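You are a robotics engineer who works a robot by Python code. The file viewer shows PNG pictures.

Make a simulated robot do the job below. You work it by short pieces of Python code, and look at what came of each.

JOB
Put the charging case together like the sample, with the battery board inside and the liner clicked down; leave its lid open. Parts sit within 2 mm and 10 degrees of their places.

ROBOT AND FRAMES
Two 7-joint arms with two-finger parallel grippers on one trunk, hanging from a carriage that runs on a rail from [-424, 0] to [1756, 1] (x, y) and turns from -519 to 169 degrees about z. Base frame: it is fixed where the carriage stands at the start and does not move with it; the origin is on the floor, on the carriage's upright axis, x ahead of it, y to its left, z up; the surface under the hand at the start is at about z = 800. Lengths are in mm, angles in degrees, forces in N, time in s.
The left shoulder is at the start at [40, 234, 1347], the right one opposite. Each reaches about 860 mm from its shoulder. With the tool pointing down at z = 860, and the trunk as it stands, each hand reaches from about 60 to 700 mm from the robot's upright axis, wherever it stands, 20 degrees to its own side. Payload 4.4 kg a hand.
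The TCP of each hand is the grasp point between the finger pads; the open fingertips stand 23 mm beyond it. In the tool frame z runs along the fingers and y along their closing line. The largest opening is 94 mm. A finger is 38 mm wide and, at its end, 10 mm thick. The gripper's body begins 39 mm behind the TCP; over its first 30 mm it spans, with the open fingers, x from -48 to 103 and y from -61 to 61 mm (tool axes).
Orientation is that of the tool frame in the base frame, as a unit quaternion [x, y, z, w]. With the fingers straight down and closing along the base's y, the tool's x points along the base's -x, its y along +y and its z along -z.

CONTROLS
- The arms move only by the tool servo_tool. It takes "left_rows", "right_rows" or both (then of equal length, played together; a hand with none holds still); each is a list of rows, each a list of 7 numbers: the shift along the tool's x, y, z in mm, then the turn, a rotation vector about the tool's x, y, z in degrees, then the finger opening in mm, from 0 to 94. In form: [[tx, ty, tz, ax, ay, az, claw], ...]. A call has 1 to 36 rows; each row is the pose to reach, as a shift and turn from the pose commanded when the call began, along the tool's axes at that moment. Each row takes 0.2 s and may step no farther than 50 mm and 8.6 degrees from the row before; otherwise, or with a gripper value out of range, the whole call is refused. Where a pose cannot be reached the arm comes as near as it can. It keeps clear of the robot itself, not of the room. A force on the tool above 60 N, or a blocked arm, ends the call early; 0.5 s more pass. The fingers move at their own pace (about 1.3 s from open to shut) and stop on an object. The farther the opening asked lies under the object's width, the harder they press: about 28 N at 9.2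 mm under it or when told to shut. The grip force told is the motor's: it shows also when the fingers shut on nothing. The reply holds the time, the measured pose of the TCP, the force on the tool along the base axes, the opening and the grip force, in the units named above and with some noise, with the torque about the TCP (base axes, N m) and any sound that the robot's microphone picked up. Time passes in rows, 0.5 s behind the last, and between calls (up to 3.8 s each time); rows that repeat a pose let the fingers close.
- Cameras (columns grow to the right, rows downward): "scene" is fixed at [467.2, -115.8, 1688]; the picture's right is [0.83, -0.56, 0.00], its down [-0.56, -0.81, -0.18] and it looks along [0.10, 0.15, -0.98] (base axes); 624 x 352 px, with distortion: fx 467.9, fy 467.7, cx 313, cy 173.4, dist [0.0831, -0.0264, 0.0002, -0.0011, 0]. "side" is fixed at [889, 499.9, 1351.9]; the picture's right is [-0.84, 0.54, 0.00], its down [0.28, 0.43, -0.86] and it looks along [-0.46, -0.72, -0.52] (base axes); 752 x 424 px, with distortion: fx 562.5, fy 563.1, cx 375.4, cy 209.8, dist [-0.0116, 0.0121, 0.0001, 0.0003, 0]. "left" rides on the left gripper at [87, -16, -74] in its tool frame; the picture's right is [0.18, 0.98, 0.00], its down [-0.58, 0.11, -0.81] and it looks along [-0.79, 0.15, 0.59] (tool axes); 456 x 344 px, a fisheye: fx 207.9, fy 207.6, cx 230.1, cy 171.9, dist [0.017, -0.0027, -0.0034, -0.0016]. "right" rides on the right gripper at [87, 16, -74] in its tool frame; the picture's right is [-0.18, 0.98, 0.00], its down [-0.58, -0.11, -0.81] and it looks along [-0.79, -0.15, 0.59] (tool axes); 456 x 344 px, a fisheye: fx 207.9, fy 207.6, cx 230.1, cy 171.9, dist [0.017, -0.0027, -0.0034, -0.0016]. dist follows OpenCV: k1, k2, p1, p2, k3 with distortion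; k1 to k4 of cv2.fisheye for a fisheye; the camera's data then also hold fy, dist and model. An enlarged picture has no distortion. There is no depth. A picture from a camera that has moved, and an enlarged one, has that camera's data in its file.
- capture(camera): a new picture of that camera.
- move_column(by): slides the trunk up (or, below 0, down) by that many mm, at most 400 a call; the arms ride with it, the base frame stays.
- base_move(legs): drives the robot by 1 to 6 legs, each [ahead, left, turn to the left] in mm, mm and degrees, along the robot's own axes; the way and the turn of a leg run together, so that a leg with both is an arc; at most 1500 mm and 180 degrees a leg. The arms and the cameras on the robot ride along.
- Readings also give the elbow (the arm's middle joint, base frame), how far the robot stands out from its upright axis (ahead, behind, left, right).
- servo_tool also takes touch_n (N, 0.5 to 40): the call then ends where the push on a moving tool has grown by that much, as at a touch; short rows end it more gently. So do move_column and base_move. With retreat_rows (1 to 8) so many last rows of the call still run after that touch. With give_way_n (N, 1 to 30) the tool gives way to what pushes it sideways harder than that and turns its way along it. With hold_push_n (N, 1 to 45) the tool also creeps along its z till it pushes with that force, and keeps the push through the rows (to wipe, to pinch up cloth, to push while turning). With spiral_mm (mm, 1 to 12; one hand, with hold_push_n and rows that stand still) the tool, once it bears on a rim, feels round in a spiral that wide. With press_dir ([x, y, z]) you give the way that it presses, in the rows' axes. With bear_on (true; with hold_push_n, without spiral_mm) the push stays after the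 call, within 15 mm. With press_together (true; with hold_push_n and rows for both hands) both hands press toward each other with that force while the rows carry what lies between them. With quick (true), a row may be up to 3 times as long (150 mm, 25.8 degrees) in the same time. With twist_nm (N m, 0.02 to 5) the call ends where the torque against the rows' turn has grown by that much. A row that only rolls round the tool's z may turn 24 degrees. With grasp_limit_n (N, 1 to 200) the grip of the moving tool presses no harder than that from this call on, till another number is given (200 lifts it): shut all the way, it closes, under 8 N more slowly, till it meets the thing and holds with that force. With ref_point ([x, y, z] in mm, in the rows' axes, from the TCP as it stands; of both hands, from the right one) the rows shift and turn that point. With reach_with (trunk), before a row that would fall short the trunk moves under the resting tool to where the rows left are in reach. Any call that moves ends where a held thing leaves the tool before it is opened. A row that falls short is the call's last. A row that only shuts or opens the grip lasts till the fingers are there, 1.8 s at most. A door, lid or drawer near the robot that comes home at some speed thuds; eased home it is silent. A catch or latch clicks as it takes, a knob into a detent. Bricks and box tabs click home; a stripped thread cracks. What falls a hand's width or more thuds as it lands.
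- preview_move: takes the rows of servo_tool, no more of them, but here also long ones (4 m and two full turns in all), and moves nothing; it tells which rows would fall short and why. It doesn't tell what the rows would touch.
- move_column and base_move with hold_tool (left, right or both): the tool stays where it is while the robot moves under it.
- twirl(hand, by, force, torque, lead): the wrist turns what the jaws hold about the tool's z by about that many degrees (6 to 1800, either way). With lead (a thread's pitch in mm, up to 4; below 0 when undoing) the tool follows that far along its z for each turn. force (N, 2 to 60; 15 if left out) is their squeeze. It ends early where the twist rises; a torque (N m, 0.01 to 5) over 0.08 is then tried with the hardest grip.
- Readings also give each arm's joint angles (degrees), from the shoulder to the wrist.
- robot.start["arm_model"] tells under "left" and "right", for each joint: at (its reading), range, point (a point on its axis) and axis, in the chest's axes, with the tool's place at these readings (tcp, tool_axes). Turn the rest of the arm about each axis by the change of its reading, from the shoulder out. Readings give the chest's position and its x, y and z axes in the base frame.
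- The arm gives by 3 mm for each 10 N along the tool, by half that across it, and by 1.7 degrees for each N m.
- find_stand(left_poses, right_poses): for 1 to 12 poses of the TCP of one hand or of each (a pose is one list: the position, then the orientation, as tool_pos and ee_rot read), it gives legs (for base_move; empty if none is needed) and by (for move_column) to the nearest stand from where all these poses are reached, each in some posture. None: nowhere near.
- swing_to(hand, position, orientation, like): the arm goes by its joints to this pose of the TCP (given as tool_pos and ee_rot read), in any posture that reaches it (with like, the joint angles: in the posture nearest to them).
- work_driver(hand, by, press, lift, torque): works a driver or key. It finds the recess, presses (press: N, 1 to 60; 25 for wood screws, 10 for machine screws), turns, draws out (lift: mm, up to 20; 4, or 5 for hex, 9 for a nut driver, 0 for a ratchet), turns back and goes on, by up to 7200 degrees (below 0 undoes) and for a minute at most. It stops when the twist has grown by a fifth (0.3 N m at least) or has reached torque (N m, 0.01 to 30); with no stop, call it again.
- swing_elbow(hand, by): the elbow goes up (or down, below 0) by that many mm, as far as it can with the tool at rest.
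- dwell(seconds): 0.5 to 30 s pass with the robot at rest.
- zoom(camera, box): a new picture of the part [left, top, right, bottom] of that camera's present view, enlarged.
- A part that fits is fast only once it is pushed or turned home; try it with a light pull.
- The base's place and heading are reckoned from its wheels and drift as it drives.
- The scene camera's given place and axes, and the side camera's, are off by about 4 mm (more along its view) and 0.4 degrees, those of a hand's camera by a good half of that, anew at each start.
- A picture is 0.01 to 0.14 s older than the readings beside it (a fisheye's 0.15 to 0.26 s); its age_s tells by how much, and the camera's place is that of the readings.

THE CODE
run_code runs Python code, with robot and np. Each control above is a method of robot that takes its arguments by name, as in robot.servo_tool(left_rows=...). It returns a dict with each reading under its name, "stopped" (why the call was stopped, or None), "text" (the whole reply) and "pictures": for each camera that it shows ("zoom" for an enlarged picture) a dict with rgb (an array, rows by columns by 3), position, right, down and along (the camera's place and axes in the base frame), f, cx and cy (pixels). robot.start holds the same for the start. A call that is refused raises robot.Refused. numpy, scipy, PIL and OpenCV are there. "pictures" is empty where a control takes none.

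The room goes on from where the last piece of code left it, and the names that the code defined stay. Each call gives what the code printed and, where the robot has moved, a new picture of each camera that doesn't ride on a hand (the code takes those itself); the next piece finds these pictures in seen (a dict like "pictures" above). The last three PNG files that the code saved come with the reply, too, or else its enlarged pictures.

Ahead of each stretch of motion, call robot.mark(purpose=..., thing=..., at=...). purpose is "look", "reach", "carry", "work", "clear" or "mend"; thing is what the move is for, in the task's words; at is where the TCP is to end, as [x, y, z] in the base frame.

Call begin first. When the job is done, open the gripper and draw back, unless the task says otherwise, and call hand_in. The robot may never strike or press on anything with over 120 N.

Request:
begin()

```text
The code runs in /workdir/runs/start0.
t: 0.0
left_tool_pos: [596.4, 175.8, 1134.4]
left_ee_rot: [0.0, 1.0, 0.0, 0.001]
left_ft_force: [0.2, 0.6, 0.7]
left_torque: [-0.01, -0.03, 0.01]
left_width: 94.0
left_grasp_force: 0.1
left_joint angles: [57.5, 22.1, -43.2, 84.4, 53.2, -115.2, 41.0]
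left_elbow: [349.2, 354.8, 1176.0]
right_tool_pos: [569.2, -198.4, 1068.9]
right_ee_rot: [0.0, 1.0, -0.001, 0.0]
right_ft_force: [0.2, -0.3, -0.4]
right_torque: [0.01, 0.01, 0.01]
right_width: 94.2
right_grasp_force: 0.3
right_joint angles: [44.9, 21.9, -34.7, 89.6, 43.1, -115.1, 35.5]
right_elbow: [309.0, -357.9, 1112.3]
trunk travel left (down, up): [-484.0, 286.0]
robot x, y, heading: [1.9, -0.9, -0.3]
stands out: [652.0, 94.0, 439.0, 438.0]
chest position: [1.0, 0.6, 1347.4]
chest axes: [[1.0, 0.0, 0.0], [0.0, 1.0, 0.0], [0.0, 0.0, 1.0]]
at 0 s; pictures: scene, side
```

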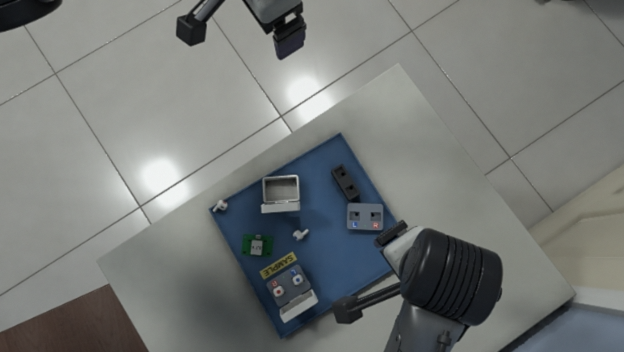

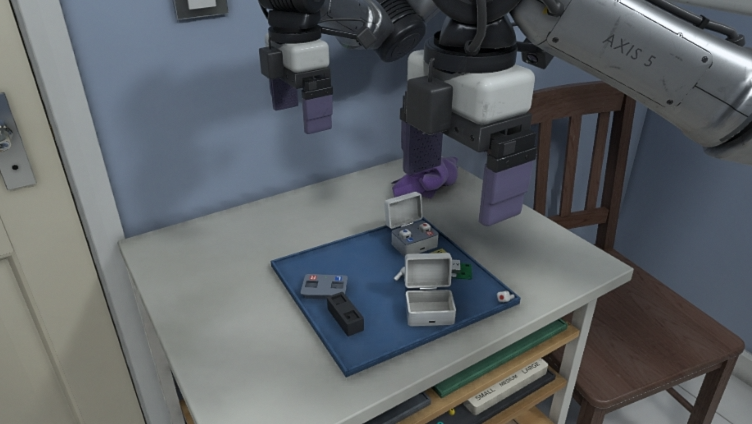

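```python
print(robot.start.keys())
print(robot.start['arm_model'])
from PIL import Image
def sv(p,name):
    Image.fromarray(p['rgb']).save(name)
r=robot.zoom(camera='scene',box=[195,120,415,345]); p=r['pictures']['zoom']; print({k:v for k,v in p.items() if k!='rgb'},p['rgb'].shape); sv(p,'a.png')
r=robot.zoom(camera='side',box=[270,180,530,380]); p=r['pictures']['zoom']; print({k:v for k,v in p.items() if k!='rgb'},p['rgb'].shape); sv(p,'b.png')
```

```text
dict_keys(['stopped', 'text', 't', 'left_tool_pos', 'left_ee_rot', 'left_ft_force', 'left_torque', 'left_width', 'left_grasp_force', 'left_joint angles', 'left_elbow', 'right_tool_pos', 'right_ee_rot', 'right_ft_force', 'right_torque', 'right_width', 'right_grasp_force', 'right_joint angles', 'right_elbow', 'trunk travel left (down, up)', 'robot x, y, heading', 'stands out', 'chest position', 'chest axes', 'pictures', 'arm_model'])
{'left': {'at': [57.46, 22.14, -43.16, 84.4, 53.17, -115.17, 41.0], 'range': [[-66.0, 170.0], [-23.0, 147.0], [-147.0, 147.0], [2.0, 144.0], [-164.0, 164.0], [-115.0, 115.0], [-172.0, 172.0]], 'point': [[40.0, 161.4, 0.0], [40.0, 234.3, 0.0], [127.7, 276.7, -56.0], [351.5, 355.7, -171.7], [445.1, 307.5, -144.4], [596.3, 176.1, -50.2], [596.3, 176.1, -105.2]], 'axis': [[0.0, -1.0, 0.0], [0.5379, 0.0, 0.843], [-0.7808, -0.3768, 0.4983], [-0.1363, -0.6757, -0.7245], [-0.683, 0.5938, -0.4253], [-0.656, -0.7547, -0.0001], [-0.0001, 0.0, 1.0]], 'slides': [False, False, False, False, False, False, False], 'tcp': [596.3, 176.1, -212.2], 'tool_axes': [[-1.0, 0.0, -0.0001], [0.0, 1.0, 0.0], [0.0001, 0.0, -1.0]]}, 'right': {'at': [44.88, 21.9, -34.69, 89.56, 43.09, -115.13, 35.46], 'range': [[-66.0, 170.0], [-23.0, 147.0], [-147.0, 147.0], [2.0, 144.0], [-164.0, 164.0], [-115.0, 115.0], [-172.0, 172.0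]], 'point': [[40.0, -161.4, 0.0], [40.0, -234.4, 0.0], [113.6, -276.3, -73.8], [308.1, -357.5, -232.7], [405.2, -314.6, -209.2], [568.4, -198.3, -115.1], [568.4, -198.3, -170.1]], 'axis': [[0.0, -1.0, 0.0], [-0.7086, 0.0, -0.7057], [0.6547, -0.373, -0.6574], [0.1869, -0.7629, 0.6189], [0.7373, 0.5253, 0.4248], [0.58, -0.8146, 0.0006], [0.0004, -0.0005, -1.0]], 'slides': [False, False, False, False, False, False, False], 'tcp': [568.5, -198.4, -277.1], 'tool_axes': [[-1.0, 0.0001, -0.0004], [0.0001, 1.0, -0.0005], [0.0004, -0.0005, -1.0]]}}
{'position': array([ 467.2, -115.8, 1688. ]), 'right': array([ 0.8255, -0.5645,  0.    ]), 'down': array([-0.5552, -0.812 , -0.1801]), 'along': array([ 0.1017,  0.1487, -0.9836]), 'f': 734.0, 'cx': 324.2, 'cy': 83.6, 'age_s': 0.085} (350, 624, 3)
{'position': array([ 889. ,  499.9, 1351.9]), 'right': array([-0.8408,  0.5414,  0.    ]), 'down': array([ 0.2789,  0.4331, -0.8571]), 'along': array([-0.4641, -0.7206, -0.5151]), 'f': 1183.0, 'cx': 324.1, 'cy': 62.5, 'age_s': 0.105} (421, 752, 3)
at 0 s; pictures: a.png, b.png
```

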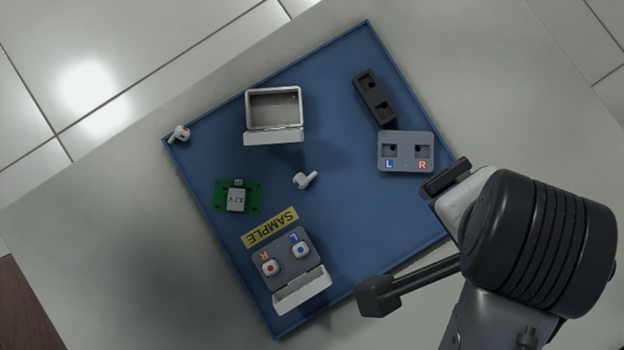

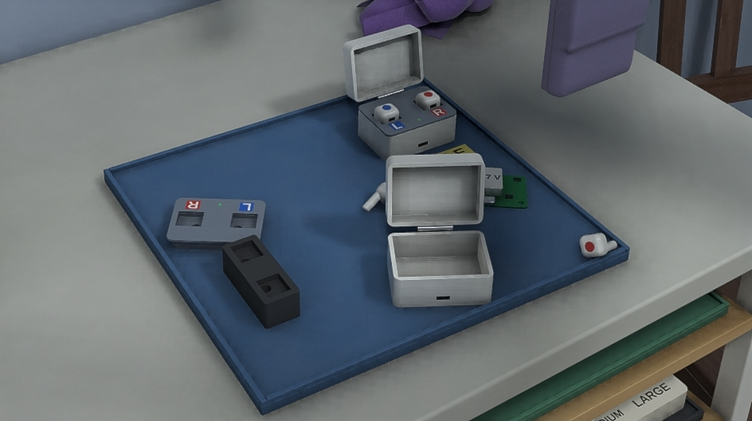

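```python
import cv2
Z={}
def zm(cam,cx,cy,w,name):
    asp={'scene':352/624,'side':424/752,'left':344/456,'right':344/456}[cam]
    h=w*asp
    r=robot.zoom(camera=cam,box=[cx-w/2,cy-h/2,cx+w/2,cy+h/2]); p=r['pictures']['zoom']
    Z[name]=p; sv(p,name+'.png'); print(name,p['f'],p['cx'],p['cy'],p['rgb'].shape)
    return p
zm('scene',282,200,104,'s_case');zm('scene',275,252,104,'s_board');zm('scene',358,198,130,'s_liner');
```

```text
s_case 2795.8 496.4 16.2 (350, 624, 3)
s_board 2807.4 538.7 -294.8 (350, 624, 3)
s_liner 2236.7 97.7 57.6 (350, 624, 3)
at 0 s; pictures: s_case.png, s_board.png, s_liner.png
```

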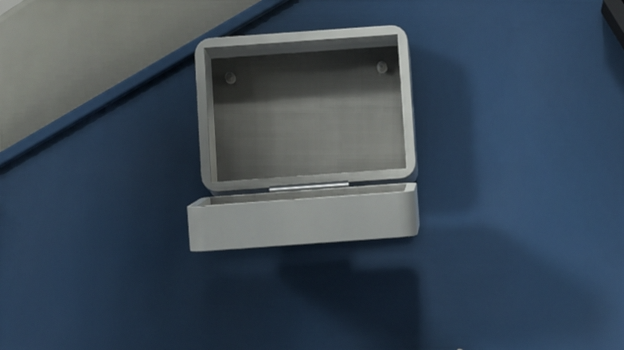

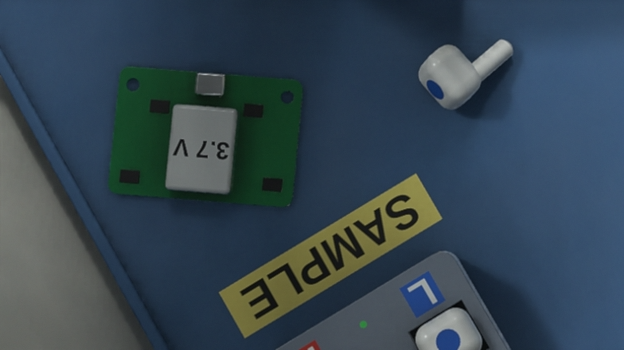

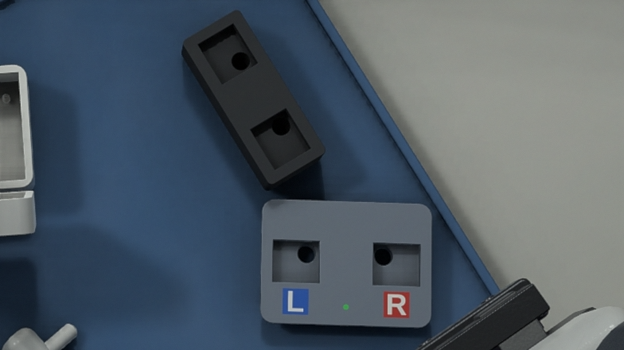

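```python
zm('side',413,224,126,'d_sample');zm('side',436,290,140,'d_case');zm('side',335,303,126,'d_liner');
```

```text
d_sample 3335.0 152.9 126.2 (421, 752, 3)
d_case 2994.9 53.1 -216.8 (421, 752, 3)
d_liner 3331.2 615.4 -341.4 (421, 752, 3)
at 0 s; pictures: d_sample.png, d_case.png, d_liner.png
```

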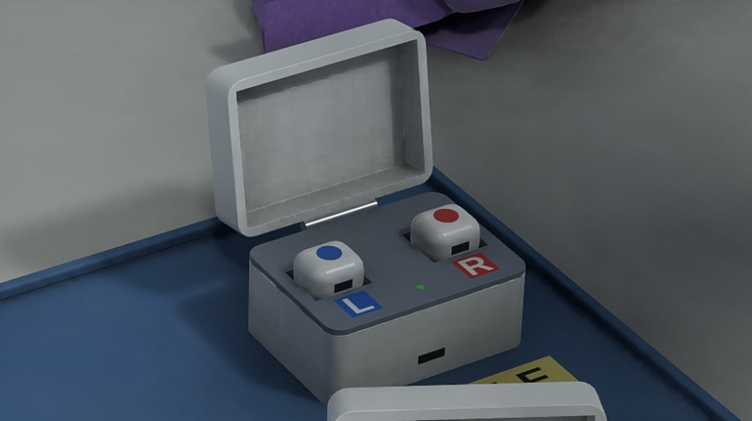

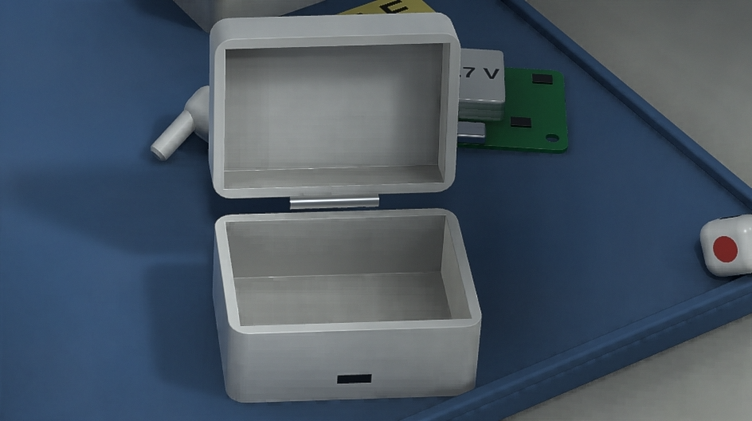

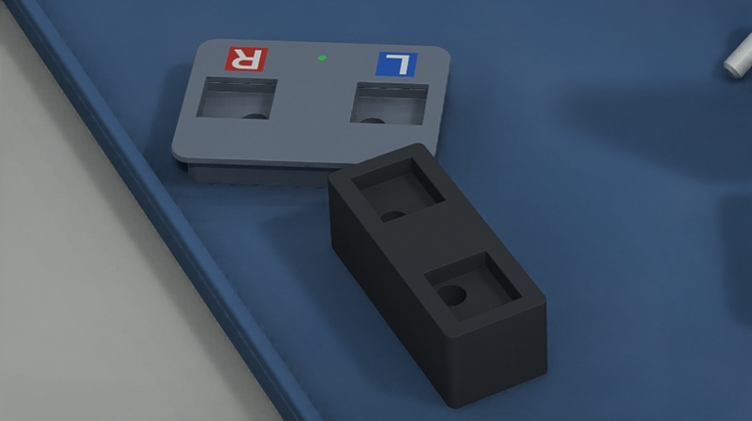

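```python
zm('scene',290,293,110,'s_sample');zm('scene',230,210,104,'s_budR');zm('side',490,290,126,'d_budR');
```

```text
s_sample 2668.6 442.0 -502.5 (350, 624, 3)
s_budR 2799.7 805.2 -43.5 (350, 624, 3)
d_budR 3327.4 -302.7 -264.1 (421, 752, 3)
at 0 s; pictures: s_sample.png, s_budR.png, d_budR.png
```

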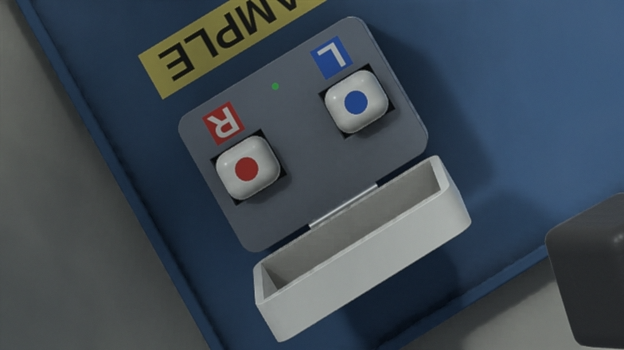

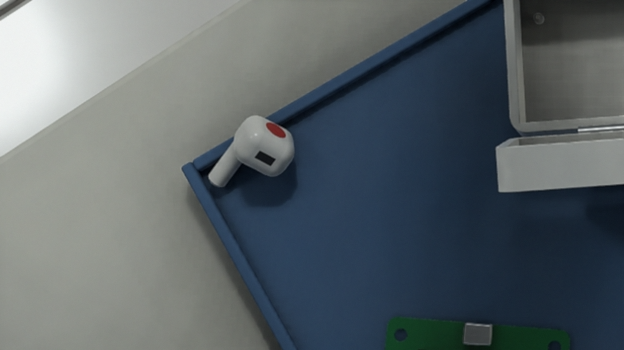

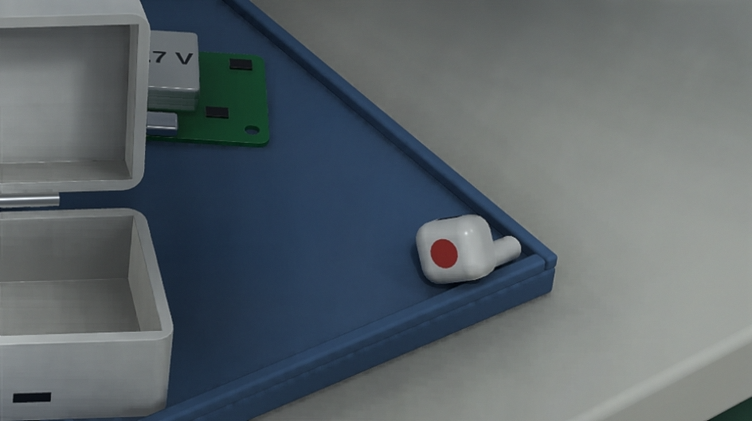

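```python
C0={}
for c in ['left','right']:
    r=robot.capture(camera=c); p=r['pictures'][c]; C0[c]=p
    print({k:v for k,v in p.items() if k!='rgb'})
    Image.fromarray(p['rgb']).resize((912,688),Image.LANCZOS).save(c+'0.png')
print(robot.start['pictures']['scene'].keys())
print({k:v for k,v in robot.start['pictures']['scene'].items() if k!='rgb'})
```

```text
{'position': array([ 508.9,  161.7, 1209.1]), 'right': array([-1.856e-01,  9.826e-01, -7.000e-04]), 'down': array([0.581 , 0.1102, 0.8065]), 'along': array([ 0.7925,  0.1492, -0.5913]), 'f': 207.9, 'cx': 230.1, 'cy': 171.9, 'fy': 207.6, 'dist': array([ 0.017 , -0.0027, -0.0034, -0.0016]), 'model': 'fisheye', 'age_s': 0.165}
{'position': array([ 481.2, -182.9, 1143.9]), 'right': array([1.820e-01, 9.833e-01, 1.000e-04]), 'down': array([ 0.5822, -0.1079,  0.8059]), 'along': array([ 0.7924, -0.1466, -0.592 ]), 'f': 207.9, 'cx': 230.1, 'cy': 171.9, 'fy': 207.6, 'dist': array([ 0.017 , -0.0027, -0.0034, -0.0016]), 'model': 'fisheye', 'age_s': 0.221}
dict_keys(['position', 'right', 'down', 'along', 'f', 'cx', 'cy', 'fy', 'dist', 'model', 'age_s', 'rgb'])
{'position': array([ 467.2, -115.8, 1688. ]), 'right': array([ 0.8255, -0.5645,  0.    ]), 'down': array([-0.5552, -0.812 , -0.1801]), 'along': array([ 0.1017,  0.1487, -0.9836]), 'f': 467.9, 'cx': 313.0, 'cy': 173.4, 'fy': 467.7, 'dist': array([ 0.0831, -0.0264,  0.0002, -0.0011,  0.    ]), 'model': 'radial', 'age_s': 0.085}
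at 0 s; pictures: left0.png, right0.png
```

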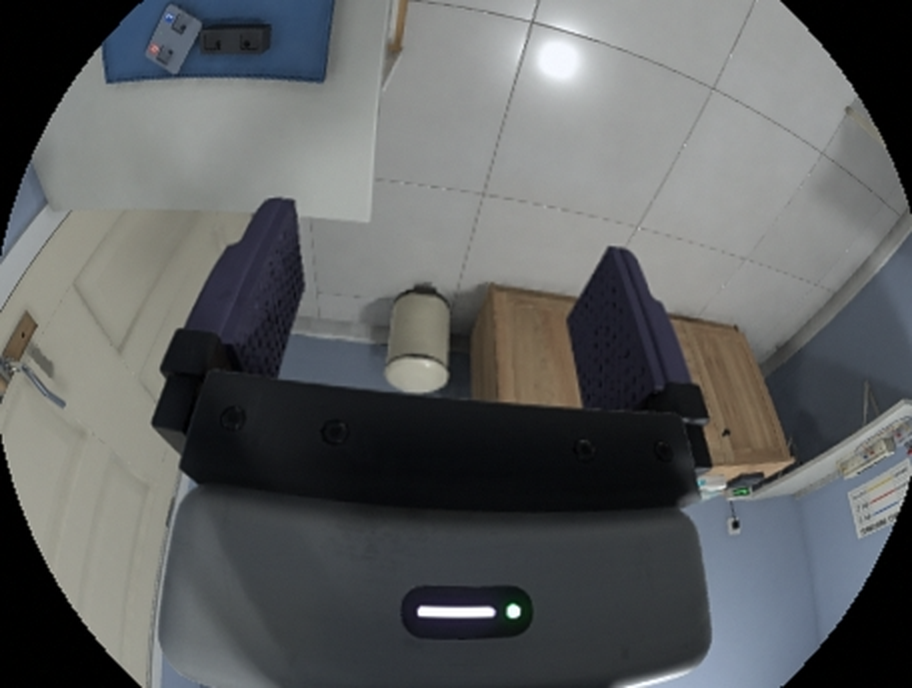

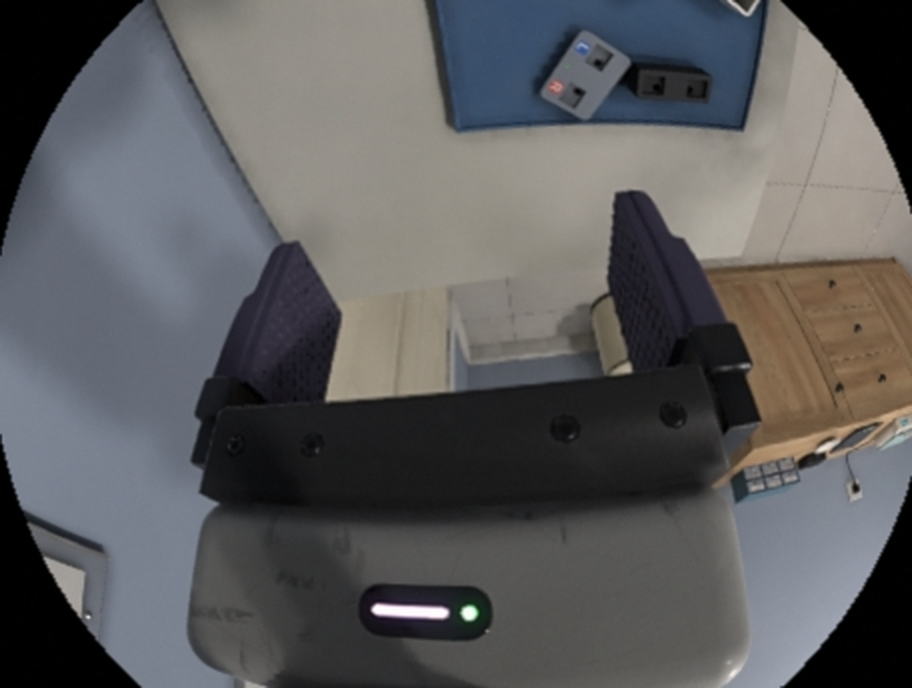

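```python
from scipy.spatial.transform import Rotation as Rot
from scipy.optimize import least_squares
np.set_printoptions(precision=2,suppress=True,linewidth=150)
def camR(p):
    M=np.array([p['right'],p['down'],p['along']],float)
    U,_,Vt=np.linalg.svd(M); return U@Vt
def ray(p,uv):
    u,v=uv; m=p.get('model'); fy=p.get('fy',p['f'])
    K=np.array([[p['f'],0,p['cx']],[0,fy,p['cy']],[0,0,1.]])
    if m=='fisheye':
        xd=(u-p['cx'])/p['f']; yd=(v-p['cy'])/fy; td=np.hypot(xd,yd); k=p['dist']; th=td
        for _ in range(20): th=td/(1+k[0]*th**2+k[1]*th**4+k[2]*th**6+k[3]*th**8)
        d=np.array([np.sin(th)*xd/td,np.sin(th)*yd/td,np.cos(th)])
    elif m=='radial':
        q=cv2.undistortPoints(np.array([[[u,v]]],float),K,np.array(p['dist']))[0,0]; d=np.array([q[0],q[1],1])
    else: d=np.array([(u-p['cx'])/p['f'],(v-p['cy'])/fy,1])
    d=camR(p).T@d
    return np.array(p['position'],float),d/np.linalg.norm(d)
def proj(p,X):
    X=np.atleast_2d(np.array(X,float)); c=(X-p['position'])@camR(p).T; m=p.get('model'); fy=p.get('fy',p['f'])
    if m=='fisheye':
        r=np.hypot(c[:,0],c[:,1]); th=np.arctan2(r,c[:,2]); k=p['dist']
        td=th*(1+k[0]*th**2+k[1]*th**4+k[2]*th**6+k[3]*th**8); x=td*c[:,0]/r; y=td*c[:,1]/r
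    else:
        x=c[:,0]/c[:,2]; y=c[:,1]/c[:,2]
        if m=='radial':
            k=p['dist']; r2=x*x+y*y; s=1+k[0]*r2+k[1]*r2**2+k[4]*r2**3
            x,y=x*s+2*k[2]*x*y+k[3]*(r2+2*x*x),y*s+k[2]*(r2+2*y*y)+2*k[3]*x*y
    return np.c_[p['f']*x+p['cx'],fy*y+p['cy']]
def onz(p,uv,z):
    o,d=ray(p,uv); return o+d*(z-o[2])/d[2]
def tri(*obs):
    A=np.zeros((3,3));b=np.zeros(3);rs=[]
    for p,uv in obs:
        o,d=ray(p,uv);M=np.eye(3)-np.outer(d,d);A+=M;b+=M@o;rs.append((o,M))
    X=np.linalg.solve(A,b)
    return X,[np.round(M@(X-o),2) for o,M in rs][0]
# case inner rim corners
for n,a,b in [('front-left(img)',(205,48),(471,319)),('front-right',(397,35),(240,325)),('back-right',(406,168),(226,221)),('back-left',(218,180),(445,215))]:
    print(n,tri((Z['s_case'],a),(Z['d_case'],b)))
print('hole',tri((Z['s_board'],(132,85)),(Z['d_case'],(552,138))))
print('chip',tri((Z['s_board'],(130,177)),(Z['d_case'],(542,78))))
print('chip',tri((Z['s_board'],(160,106)),(Z['d_case'],(520,122))))
print('batt corner',tri((Z['s_board'],(166,189)),(Z['d_case'],(503,50))))
print('batt corner',tri((Z['s_board'],(172,105)),(Z['d_case'],(505,99))))
print('led liner',tri((Z['s_liner'],(346,307)),(Z['d_liner'],(322,58))))
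print('L liner',tri((Z['s_liner'],(295,301)),(Z['d_liner'],(397,64))))
print('R liner',tri((Z['s_liner'],(396.5,305)),(Z['d_liner'],(246,59))))
print('led sample',tri((Z['s_sample'],(275.5,86)),(Z['d_sample'],(420,287))))
print('Ldot sample',tri((Z['s_sample'],(356,102)),(Z['d_sample'],(329,252))))
print('Rdot sample',tri((Z['s_sample'],(246,169)),(Z['d_sample'],(446,215))))
print('Rdot',tri((Z['s_budR'],(276,129)),(Z['d_budR'],(443.5,253))))
print('block',tri((Z['s_liner'],(198,45)),(Z['d_liner'],(522,296))),tri((Z['s_liner'],(233,24)),(Z['d_liner'],(456,320))))
print('block',tri((Z['s_liner'],(274,170)),(Z['d_liner'],(413,157))),tri((Z['s_liner'],(311,148)),(Z['d_liner'],(351,179))))
print('tray corner',tri((Z['s_budR'],(183,167)),(Z['d_budR'],(556,260))))
```

```text
front-left(img) (array([474.93,  56.99, 830.57]), array([-0.39,  0.3 ,  0.06]))
front-right (array([526.71,  26.5 , 830.65]), array([-0.21,  0.15,  0.01]))
back-right (array([505.55,  -9.57, 830.97]), array([-0.34,  0.24,  0.01]))
back-left (array([454.96,  20.54, 831.31]), array([-1.  ,  0.76,  0.13]))
hole (array([385.92, -10.48, 808.52]), array([-0.12,  0.09,  0.02]))
chip (array([370.05, -33.78, 809.44]), array([-0.27,  0.21,  0.05]))
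chip (array([389.57, -20.83, 809.25]), array([-0.2 ,  0.15,  0.03]))
batt corner (array([377.9 , -43.66, 816.91]), array([-0.36,  0.28,  0.06]))
batt corner (array([393.63, -23.64, 817.61]), array([-0.09,  0.07,  0.02]))
led liner (array([ 580.93, -119.59,  817.72]), array([-0.21,  0.13, -0.03]))
L liner (array([ 565.94, -106.55,  817.98]), array([-0.19,  0.12, -0.02]))
R liner (array([ 597.59, -130.03,  817.58]), array([-0.17,  0.1 , -0.03]))
led sample (array([ 406.7 , -111.64,  833.56]), array([-0.17,  0.12,  0.01]))
Ldot sample (array([ 425.19, -129.79,  841.8 ]), array([-0.14,  0.1 ,  0.01]))
Rdot sample (array([ 386.  , -127.41,  841.8 ]), array([-0.07,  0.05,  0.01]))
Rdot (array([389.69,  63.56, 820.24]), array([-0.26,  0.21,  0.07]))
block (array([590.92,  -3.65, 828.41]), array([-0.35,  0.23, -0.02])) (array([607.43,  -4.75, 828.29]), array([ 0.04, -0.03,  0.  ]))
block (array([587.16, -60.74, 828.38]), array([-0.27,  0.17, -0.03])) (array([603.91, -61.78, 828.31]), array([-0.33,  0.2 , -0.04]))
tray corner (array([358.09,  72.16, 809.73]), array([-0.31,  0.27,  0.1 ]))
at 0 s; pictures: none, as the robot has not moved
```

```python
def crop(p,box,s,name=None,gain=1.0):
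    x0,y0,x1,y1=box
    im=cv2.resize(p['rgb'][y0:y1,x0:x1],None,fx=s,fy=s,interpolation=cv2.INTER_CUBIC)
    im=np.clip(im*gain,0,255).astype(np.uint8)
    q=dict(p); q['rgb']=im; q['f']=p['f']*s; q['cx']=(p['cx']-x0+0.5)*s-0.5; q['cy']=(p['cy']-y0+0.5)*s-0.5
    if 'fy' in p: q['fy']=p['fy']*s
    if name: sv(q,name+'.png'); Z[name]=q
    return q
crop(Z['s_board'],(400,15,540,135),6,'cL_s',1.3);crop(Z['s_budR'],(175,95,315,215),6,'cR_s',1.3);crop(Z['d_budR'],(400,190,570,310),6,'cR_d',1.3);
```

```text
at 0 s; pictures: cL_s.png, cR_s.png, cR_d.png
```

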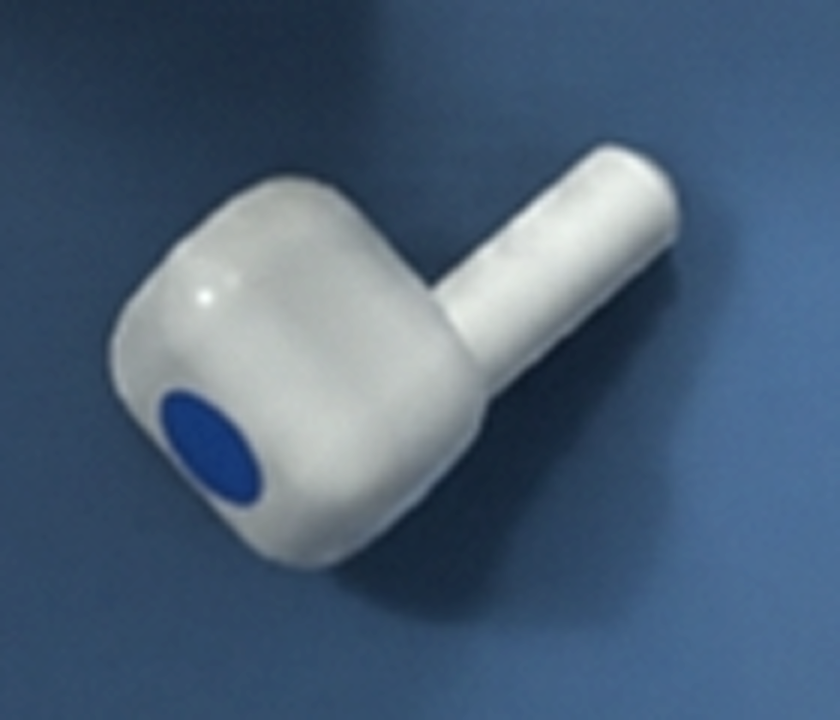

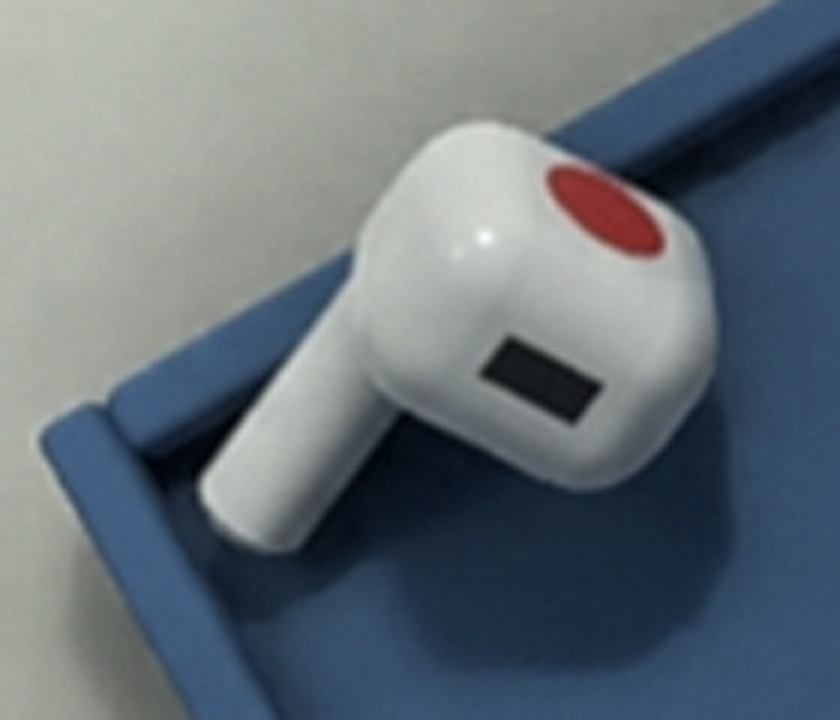

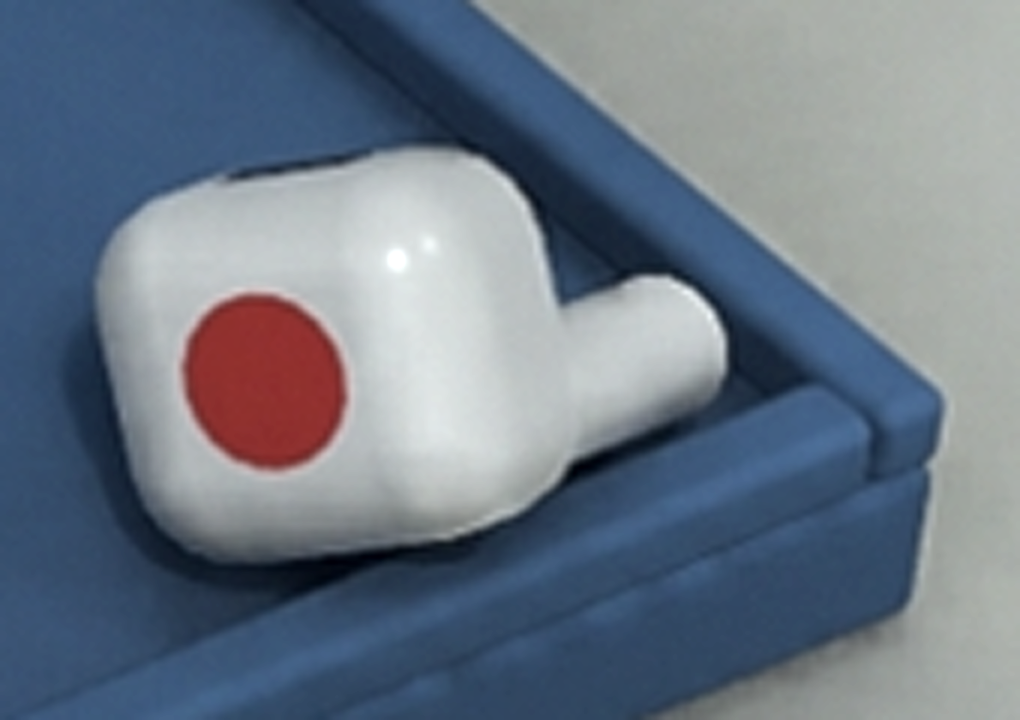

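```python
crop(Z['d_case'],(130,65,250,175),6,'cL_d',1.3);crop(Z['s_sample'],(170,10,440,260),3,'cS_s',1.3);crop(Z['d_sample'],(240,180,540,400),3,'cS_d',1.3);
```

```text
at 0 s; pictures: cL_d.png, cS_s.png, cS_d.png
```

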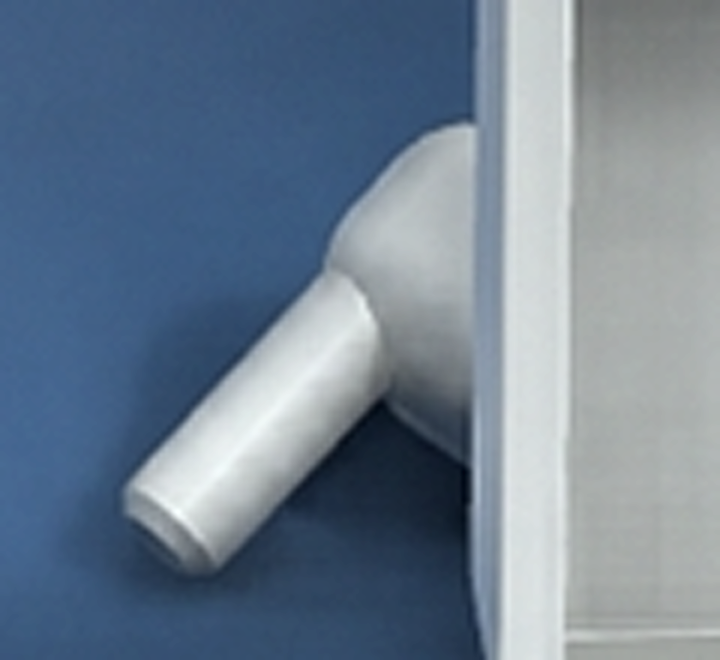

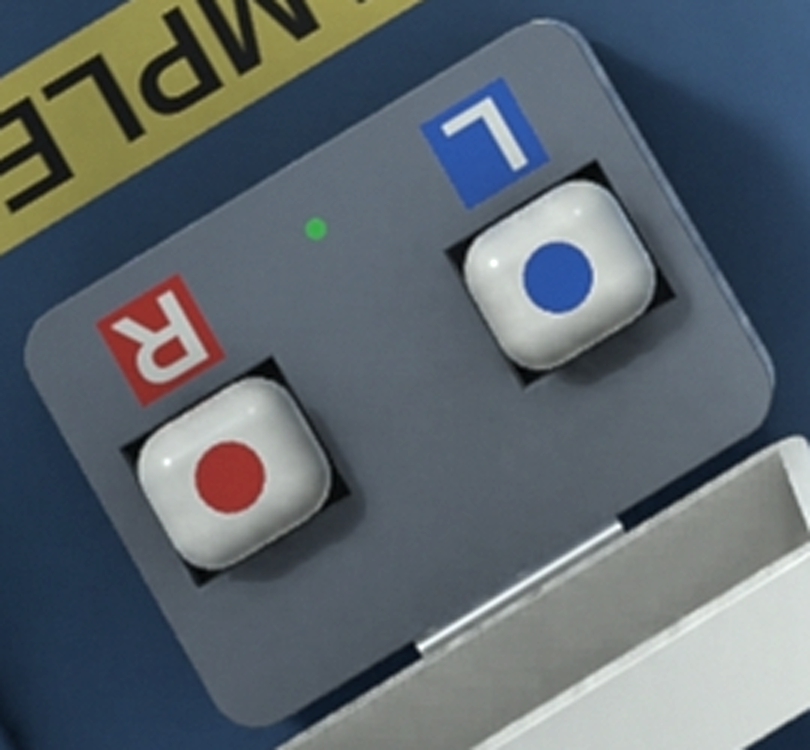

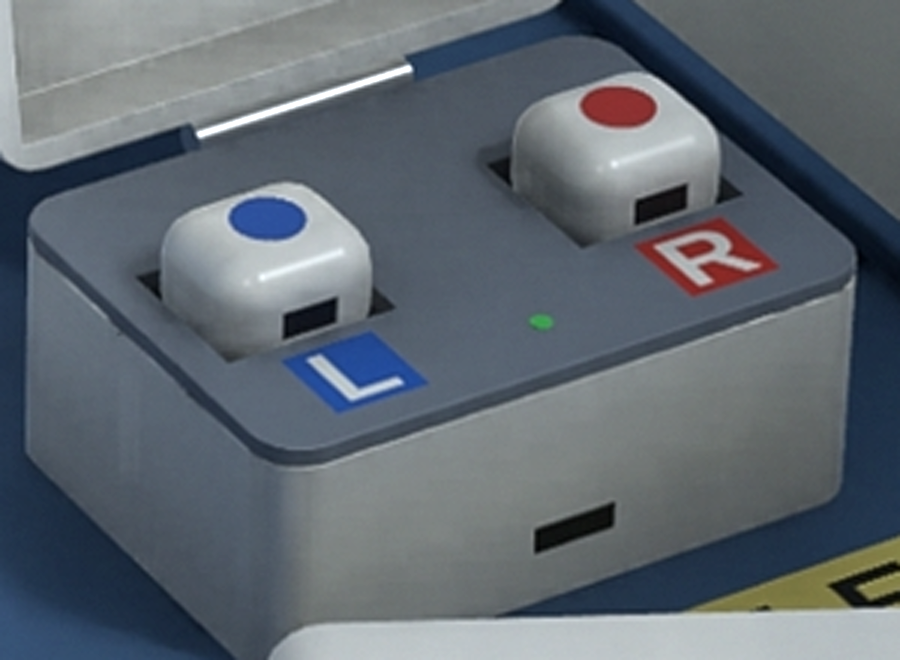

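```python
def ortho(p,c,z,half,s=10,ang=0,gain=1.3,grid=10,hy=None):
    # top view: picture right = local X (angle ang in base), up = local Y
    hy=hy or half
    n=int(2*half*s); m=int(2*hy*s); a=np.radians(ang); ex=np.array([np.cos(a),np.sin(a),0]); ey=np.array([-np.sin(a),np.cos(a),0])
    u,v=np.meshgrid((np.arange(n)-n/2)/s,-(np.arange(m)-m/2)/s)
    X=np.array([c[0],c[1],z])+u.reshape(-1,1)*ex+v.reshape(-1,1)*ey
    q=proj(p,X).astype(np.float32)
    im=cv2.remap(p['rgb'],q[:,0].reshape(m,n),q[:,1].reshape(m,n),cv2.INTER_CUBIC)
    im=np.clip(im*gain,0,255).astype(np.uint8)
    if grid:
        ov=im.copy()
        for k in range(-int(half//grid),int(half//grid)+1):
            cv2.line(ov,(int(n/2+k*grid*s),0),(int(n/2+k*grid*s),m),(255,255,0) if k else (255,0,0),1)
        for k in range(-int(hy//grid),int(hy//grid)+1):
            cv2.line(ov,(0,int(m/2+k*grid*s)),(n,int(m/2+k*grid*s)),(255,255,0) if k else (255,0,0),1)
        im=cv2.addWeighted(im,0.65,ov,0.35,0)
    return im
def svi(im,name): Image.fromarray(im).save(name+'.png')
angS=np.degrees(np.arctan2(-127.41+129.79,386-425.19)); angL=np.degrees(np.arctan2(-130.03+106.55,597.59-565.94)); print(angS,angL)
svi(np.vstack([ortho(Z['s_sample'],(405.6,-128.6),833.5,40,ang=angS,hy=30),ortho(Z['d_sample'],(405.6,-128.6),833.5,40,ang=angS,hy=30)]),'o1')
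svi(np.vstack([ortho(Z['s_liner'],(591,-106),817.7,40,ang=angL,hy=30),ortho(Z['d_liner'],(591,-106),817.7,40,ang=angL,hy=30)]),'o2')
svi(np.vstack([ortho(Z['s_case'],(490.5,23.5),830.8,40,ang=149.5,hy=30),ortho(Z['d_case'],(490.5,23.5),830.8,40,ang=149.5,hy=30)]),'o3')
```

```text
176.5247082504812 -36.57039442124309
at 0 s; pictures: o1.png, o2.png, o3.png
```

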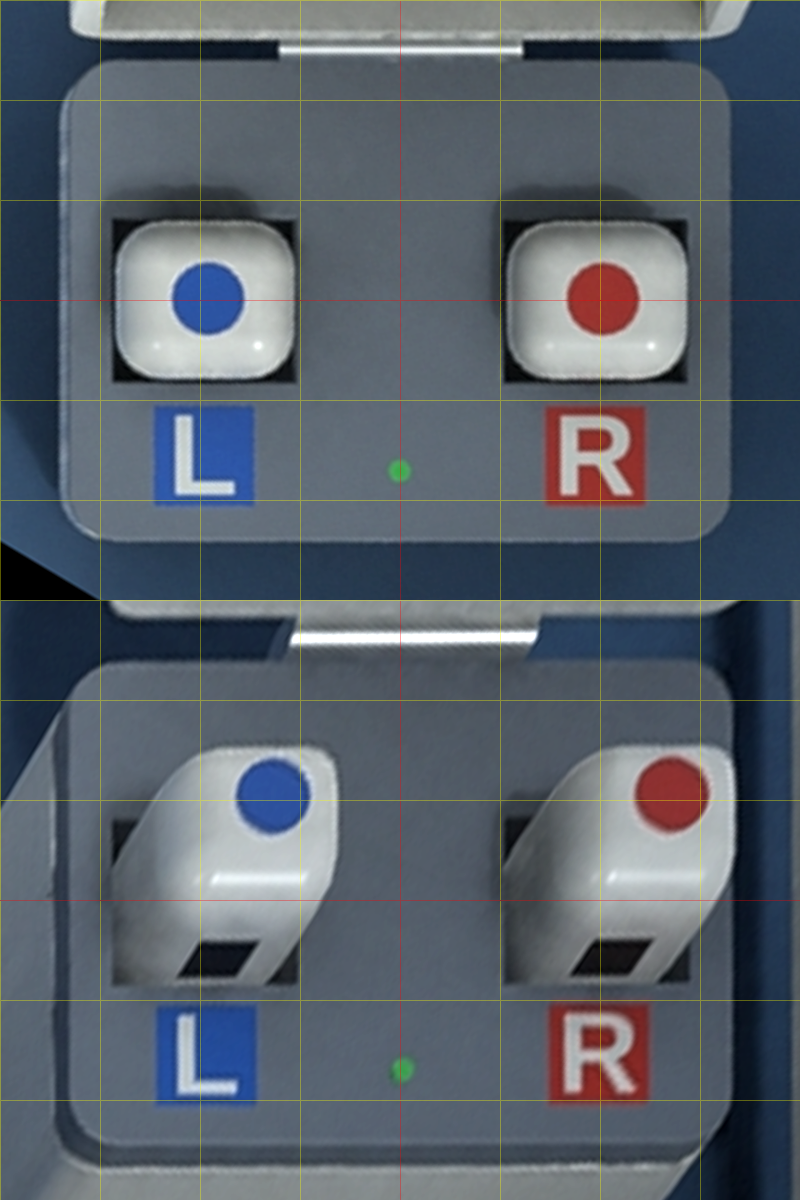

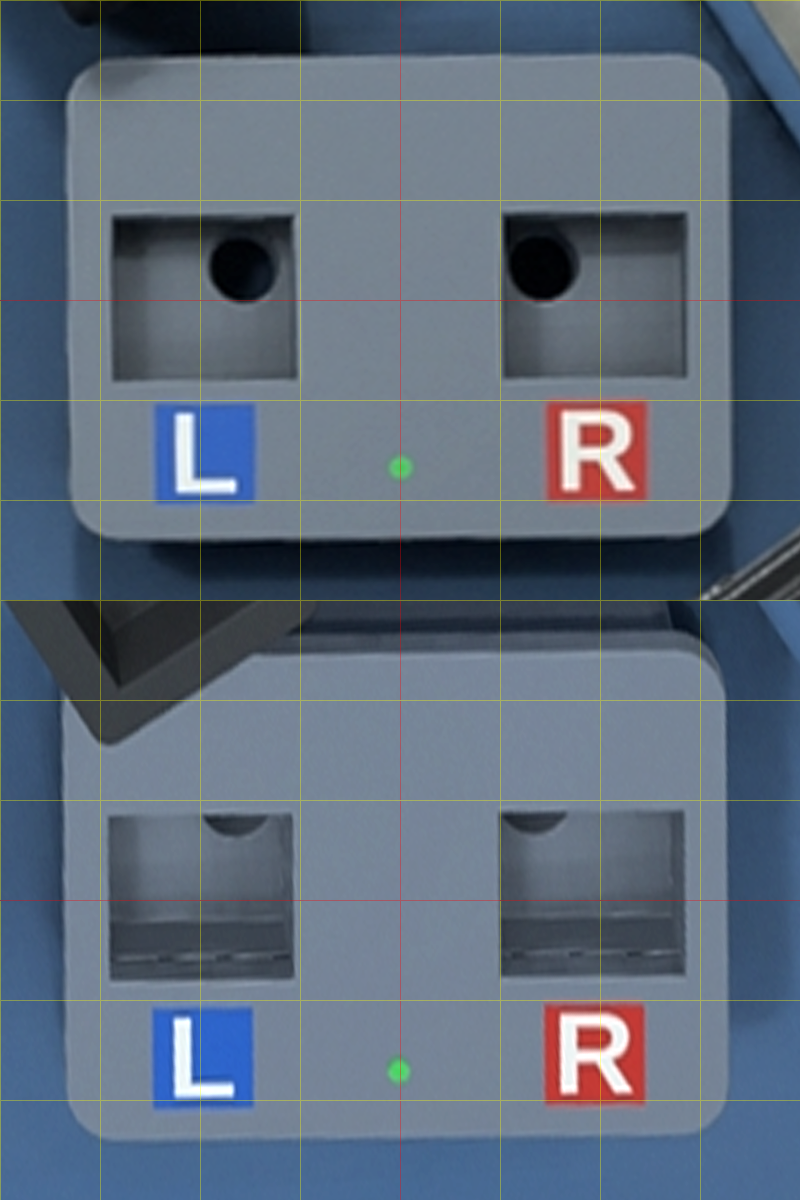

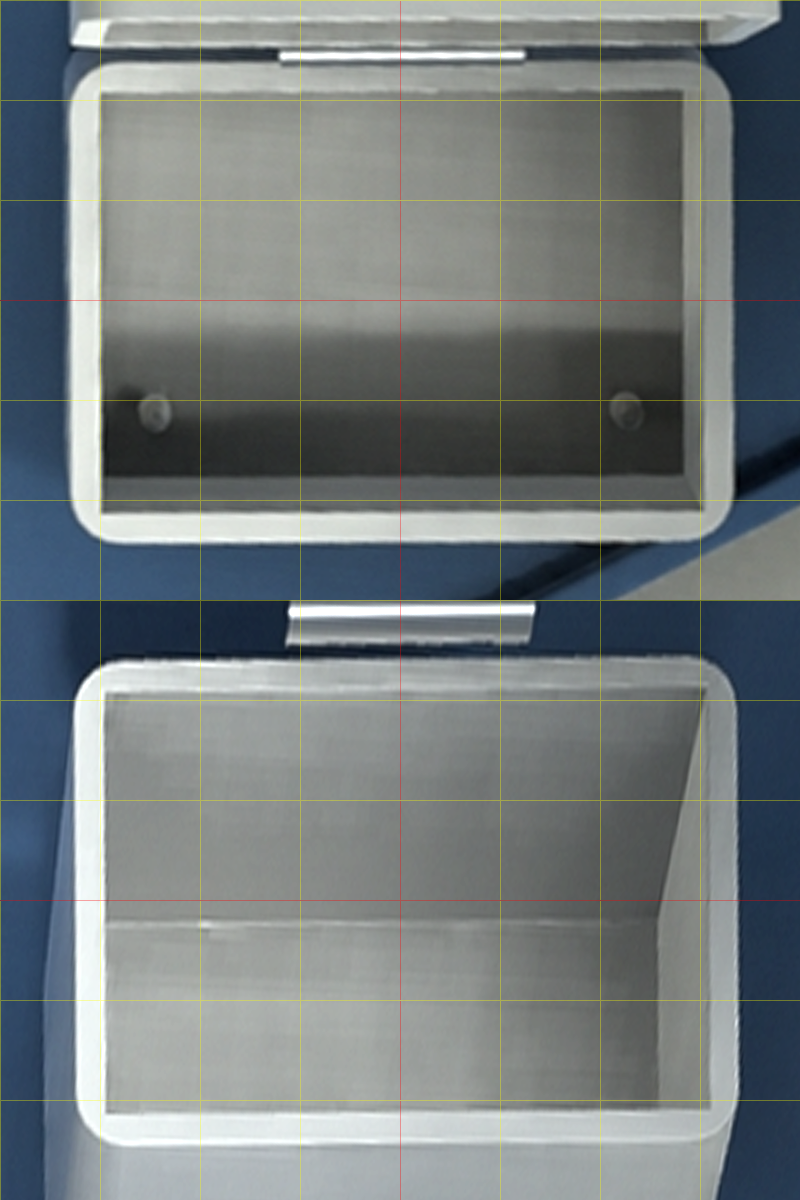

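```python
zm('side',470,140,330,'d_gl');zm('side',300,75,240,'d_gr');zm('scene',255,35,190,'s_gl');
for n,a,b in [('lid top inner L',(204,206),(447,43)),('lid top inner R',(406,192),(226,49))]:
    print(n,tri((Z['s_case'],a),(Z['d_case'],b)))
print(tri((Z['s_sample'],(265,303)),(Z['d_sample'],(417,39))),tri((Z['s_sample'],(442,192)),(Z['d_sample'],(236,91))))
```

```text
d_gl 1270.7 161.8 368.2 (421, 752, 3)
d_gr 1743.3 610.3 628.4 (421, 752, 3)
Traceback (most recent call last):
  File "code10", line 2, in <module>
    zm('side',470,140,330,'d_gl');zm('side',300,75,240,'d_gr');zm('scene',255,35,190,'s_gl');
                                                               ~~^^^^^^^^^^^^^^^^^^^^^^^^^^^
  File "code2", line 6, in zm
    r=robot.zoom(camera=cam,box=[cx-w/2,cy-h/2,cx+w/2,cy+h/2]); p=r['pictures']['zoom']
Refused: -18.58974358974359 is not a number from 0 to 352
at 0 s; pictures: d_gl.png, d_gr.png
```

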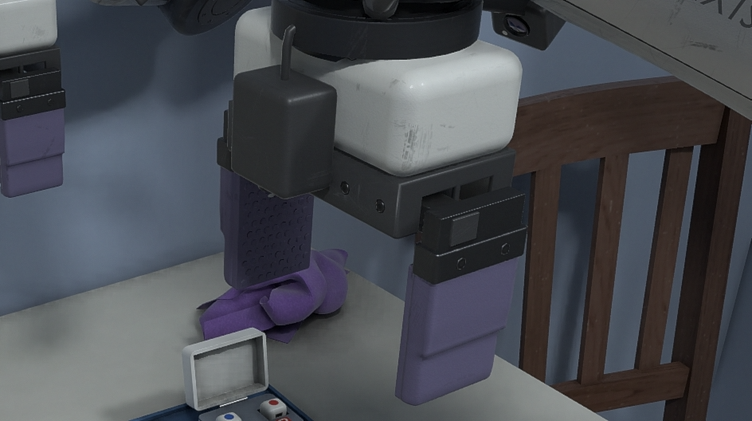

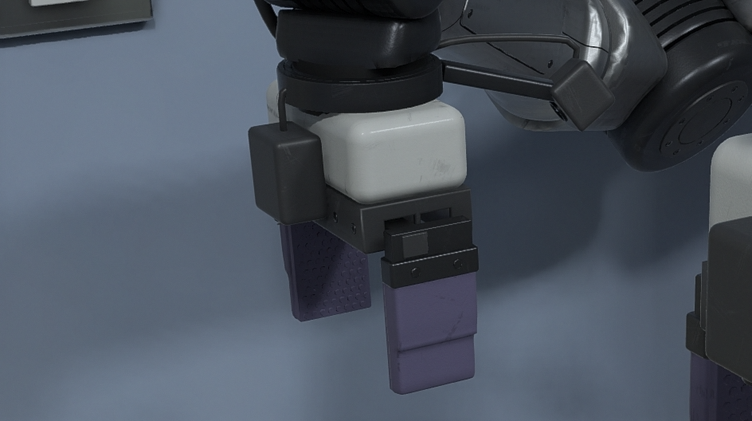

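```python
def box_edges(lo,hi):
    P=np.array([[x,y,z] for x in (lo[0],hi[0]) for y in (lo[1],hi[1]) for z in (lo[2],hi[2])],float)
    E=[(i,j) for i in range(8) for j in range(i+1,8) if bin(i^j).count('1')==1]
    return [(P[i],P[j]) for i,j in E]
def draw(im,p,segs,R=np.eye(3),t=np.zeros(3),col=(255,255,0)):
    for a,b in segs:
        L=np.linspace(a,b,8)@R.T+t; q=proj(p,L)
        cv2.polylines(im,[np.round(q*16).astype(np.int32)],False,col,1,cv2.LINE_AA,4)
    return im
def grip_boxes(w):
    B=[]
    for s in (1,-1):
        def yy(a,b): return sorted([s*(w/2+a),s*(w/2+b)])
        y=yy(0,10); B.append(((-19,y[0],5),(19,y[1],23)))
        y=yy(0,13); B.append(((-19,y[0],-23),(19,y[1],5)))
        y=yy(0,14); B.append(((-20,y[0],-44),(20,y[1],-23)))
    B+=[((-24,-48,-56),(24,48,-33)),((-26,-46,-88),(26,46,-56)),((-48,-17,-75),(-24,17,-38)),((71,-32,-90),(103,32,-58))]
    return B
def pose(r,h): return Rot.from_quat(r[h+'_ee_rot']).as_matrix(),np.array(r[h+'_tool_pos'],float)
ims=[]
for h,n in [('left','d_gl'),('right','d_gr')]:
    R,t=pose(robot.start,h); q=crop(Z[n],(200,0,650,421),2); im=q['rgb'].copy()
    for lo,hi in grip_boxes(94): draw(im,q,box_edges(lo,hi),R,t)
    svi(im,'g_'+h)
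for n,a,b in [('lid top inner L',(204,206),(447,43)),('lid top inner R',(406,192),(226,49))]:
    print(n,tri((Z['s_case'],a),(Z['d_case'],b)))
print(tri((Z['s_sample'],(265,303)),(Z['d_sample'],(417,39))),tri((Z['s_sample'],(442,192)),(Z['d_sample'],(236,91))))
svi(np.vstack([ortho(Z['s_board'],(397,-36),808.5,40,ang=141,hy=30,gain=1.8),ortho(Z['d_case'],(397,-36),808.5,40,ang=141,hy=30,gain=1.8)]),'o1')
```

```text
lid top inner L (array([448.32,   8.71, 879.11]), array([-0.73,  0.56,  0.1 ]))
lid top inner R (array([499.26, -21.2 , 878.94]), array([-0.53,  0.38,  0.02]))
(array([ 372.94, -161.59,  879.01]), array([-0.22,  0.16,  0.02])) (array([ 433.45, -164.85,  879.29]), array([-0.15,  0.1 , -0.  ]))
at 0 s; pictures: g_left.png, g_right.png, o1.png
```

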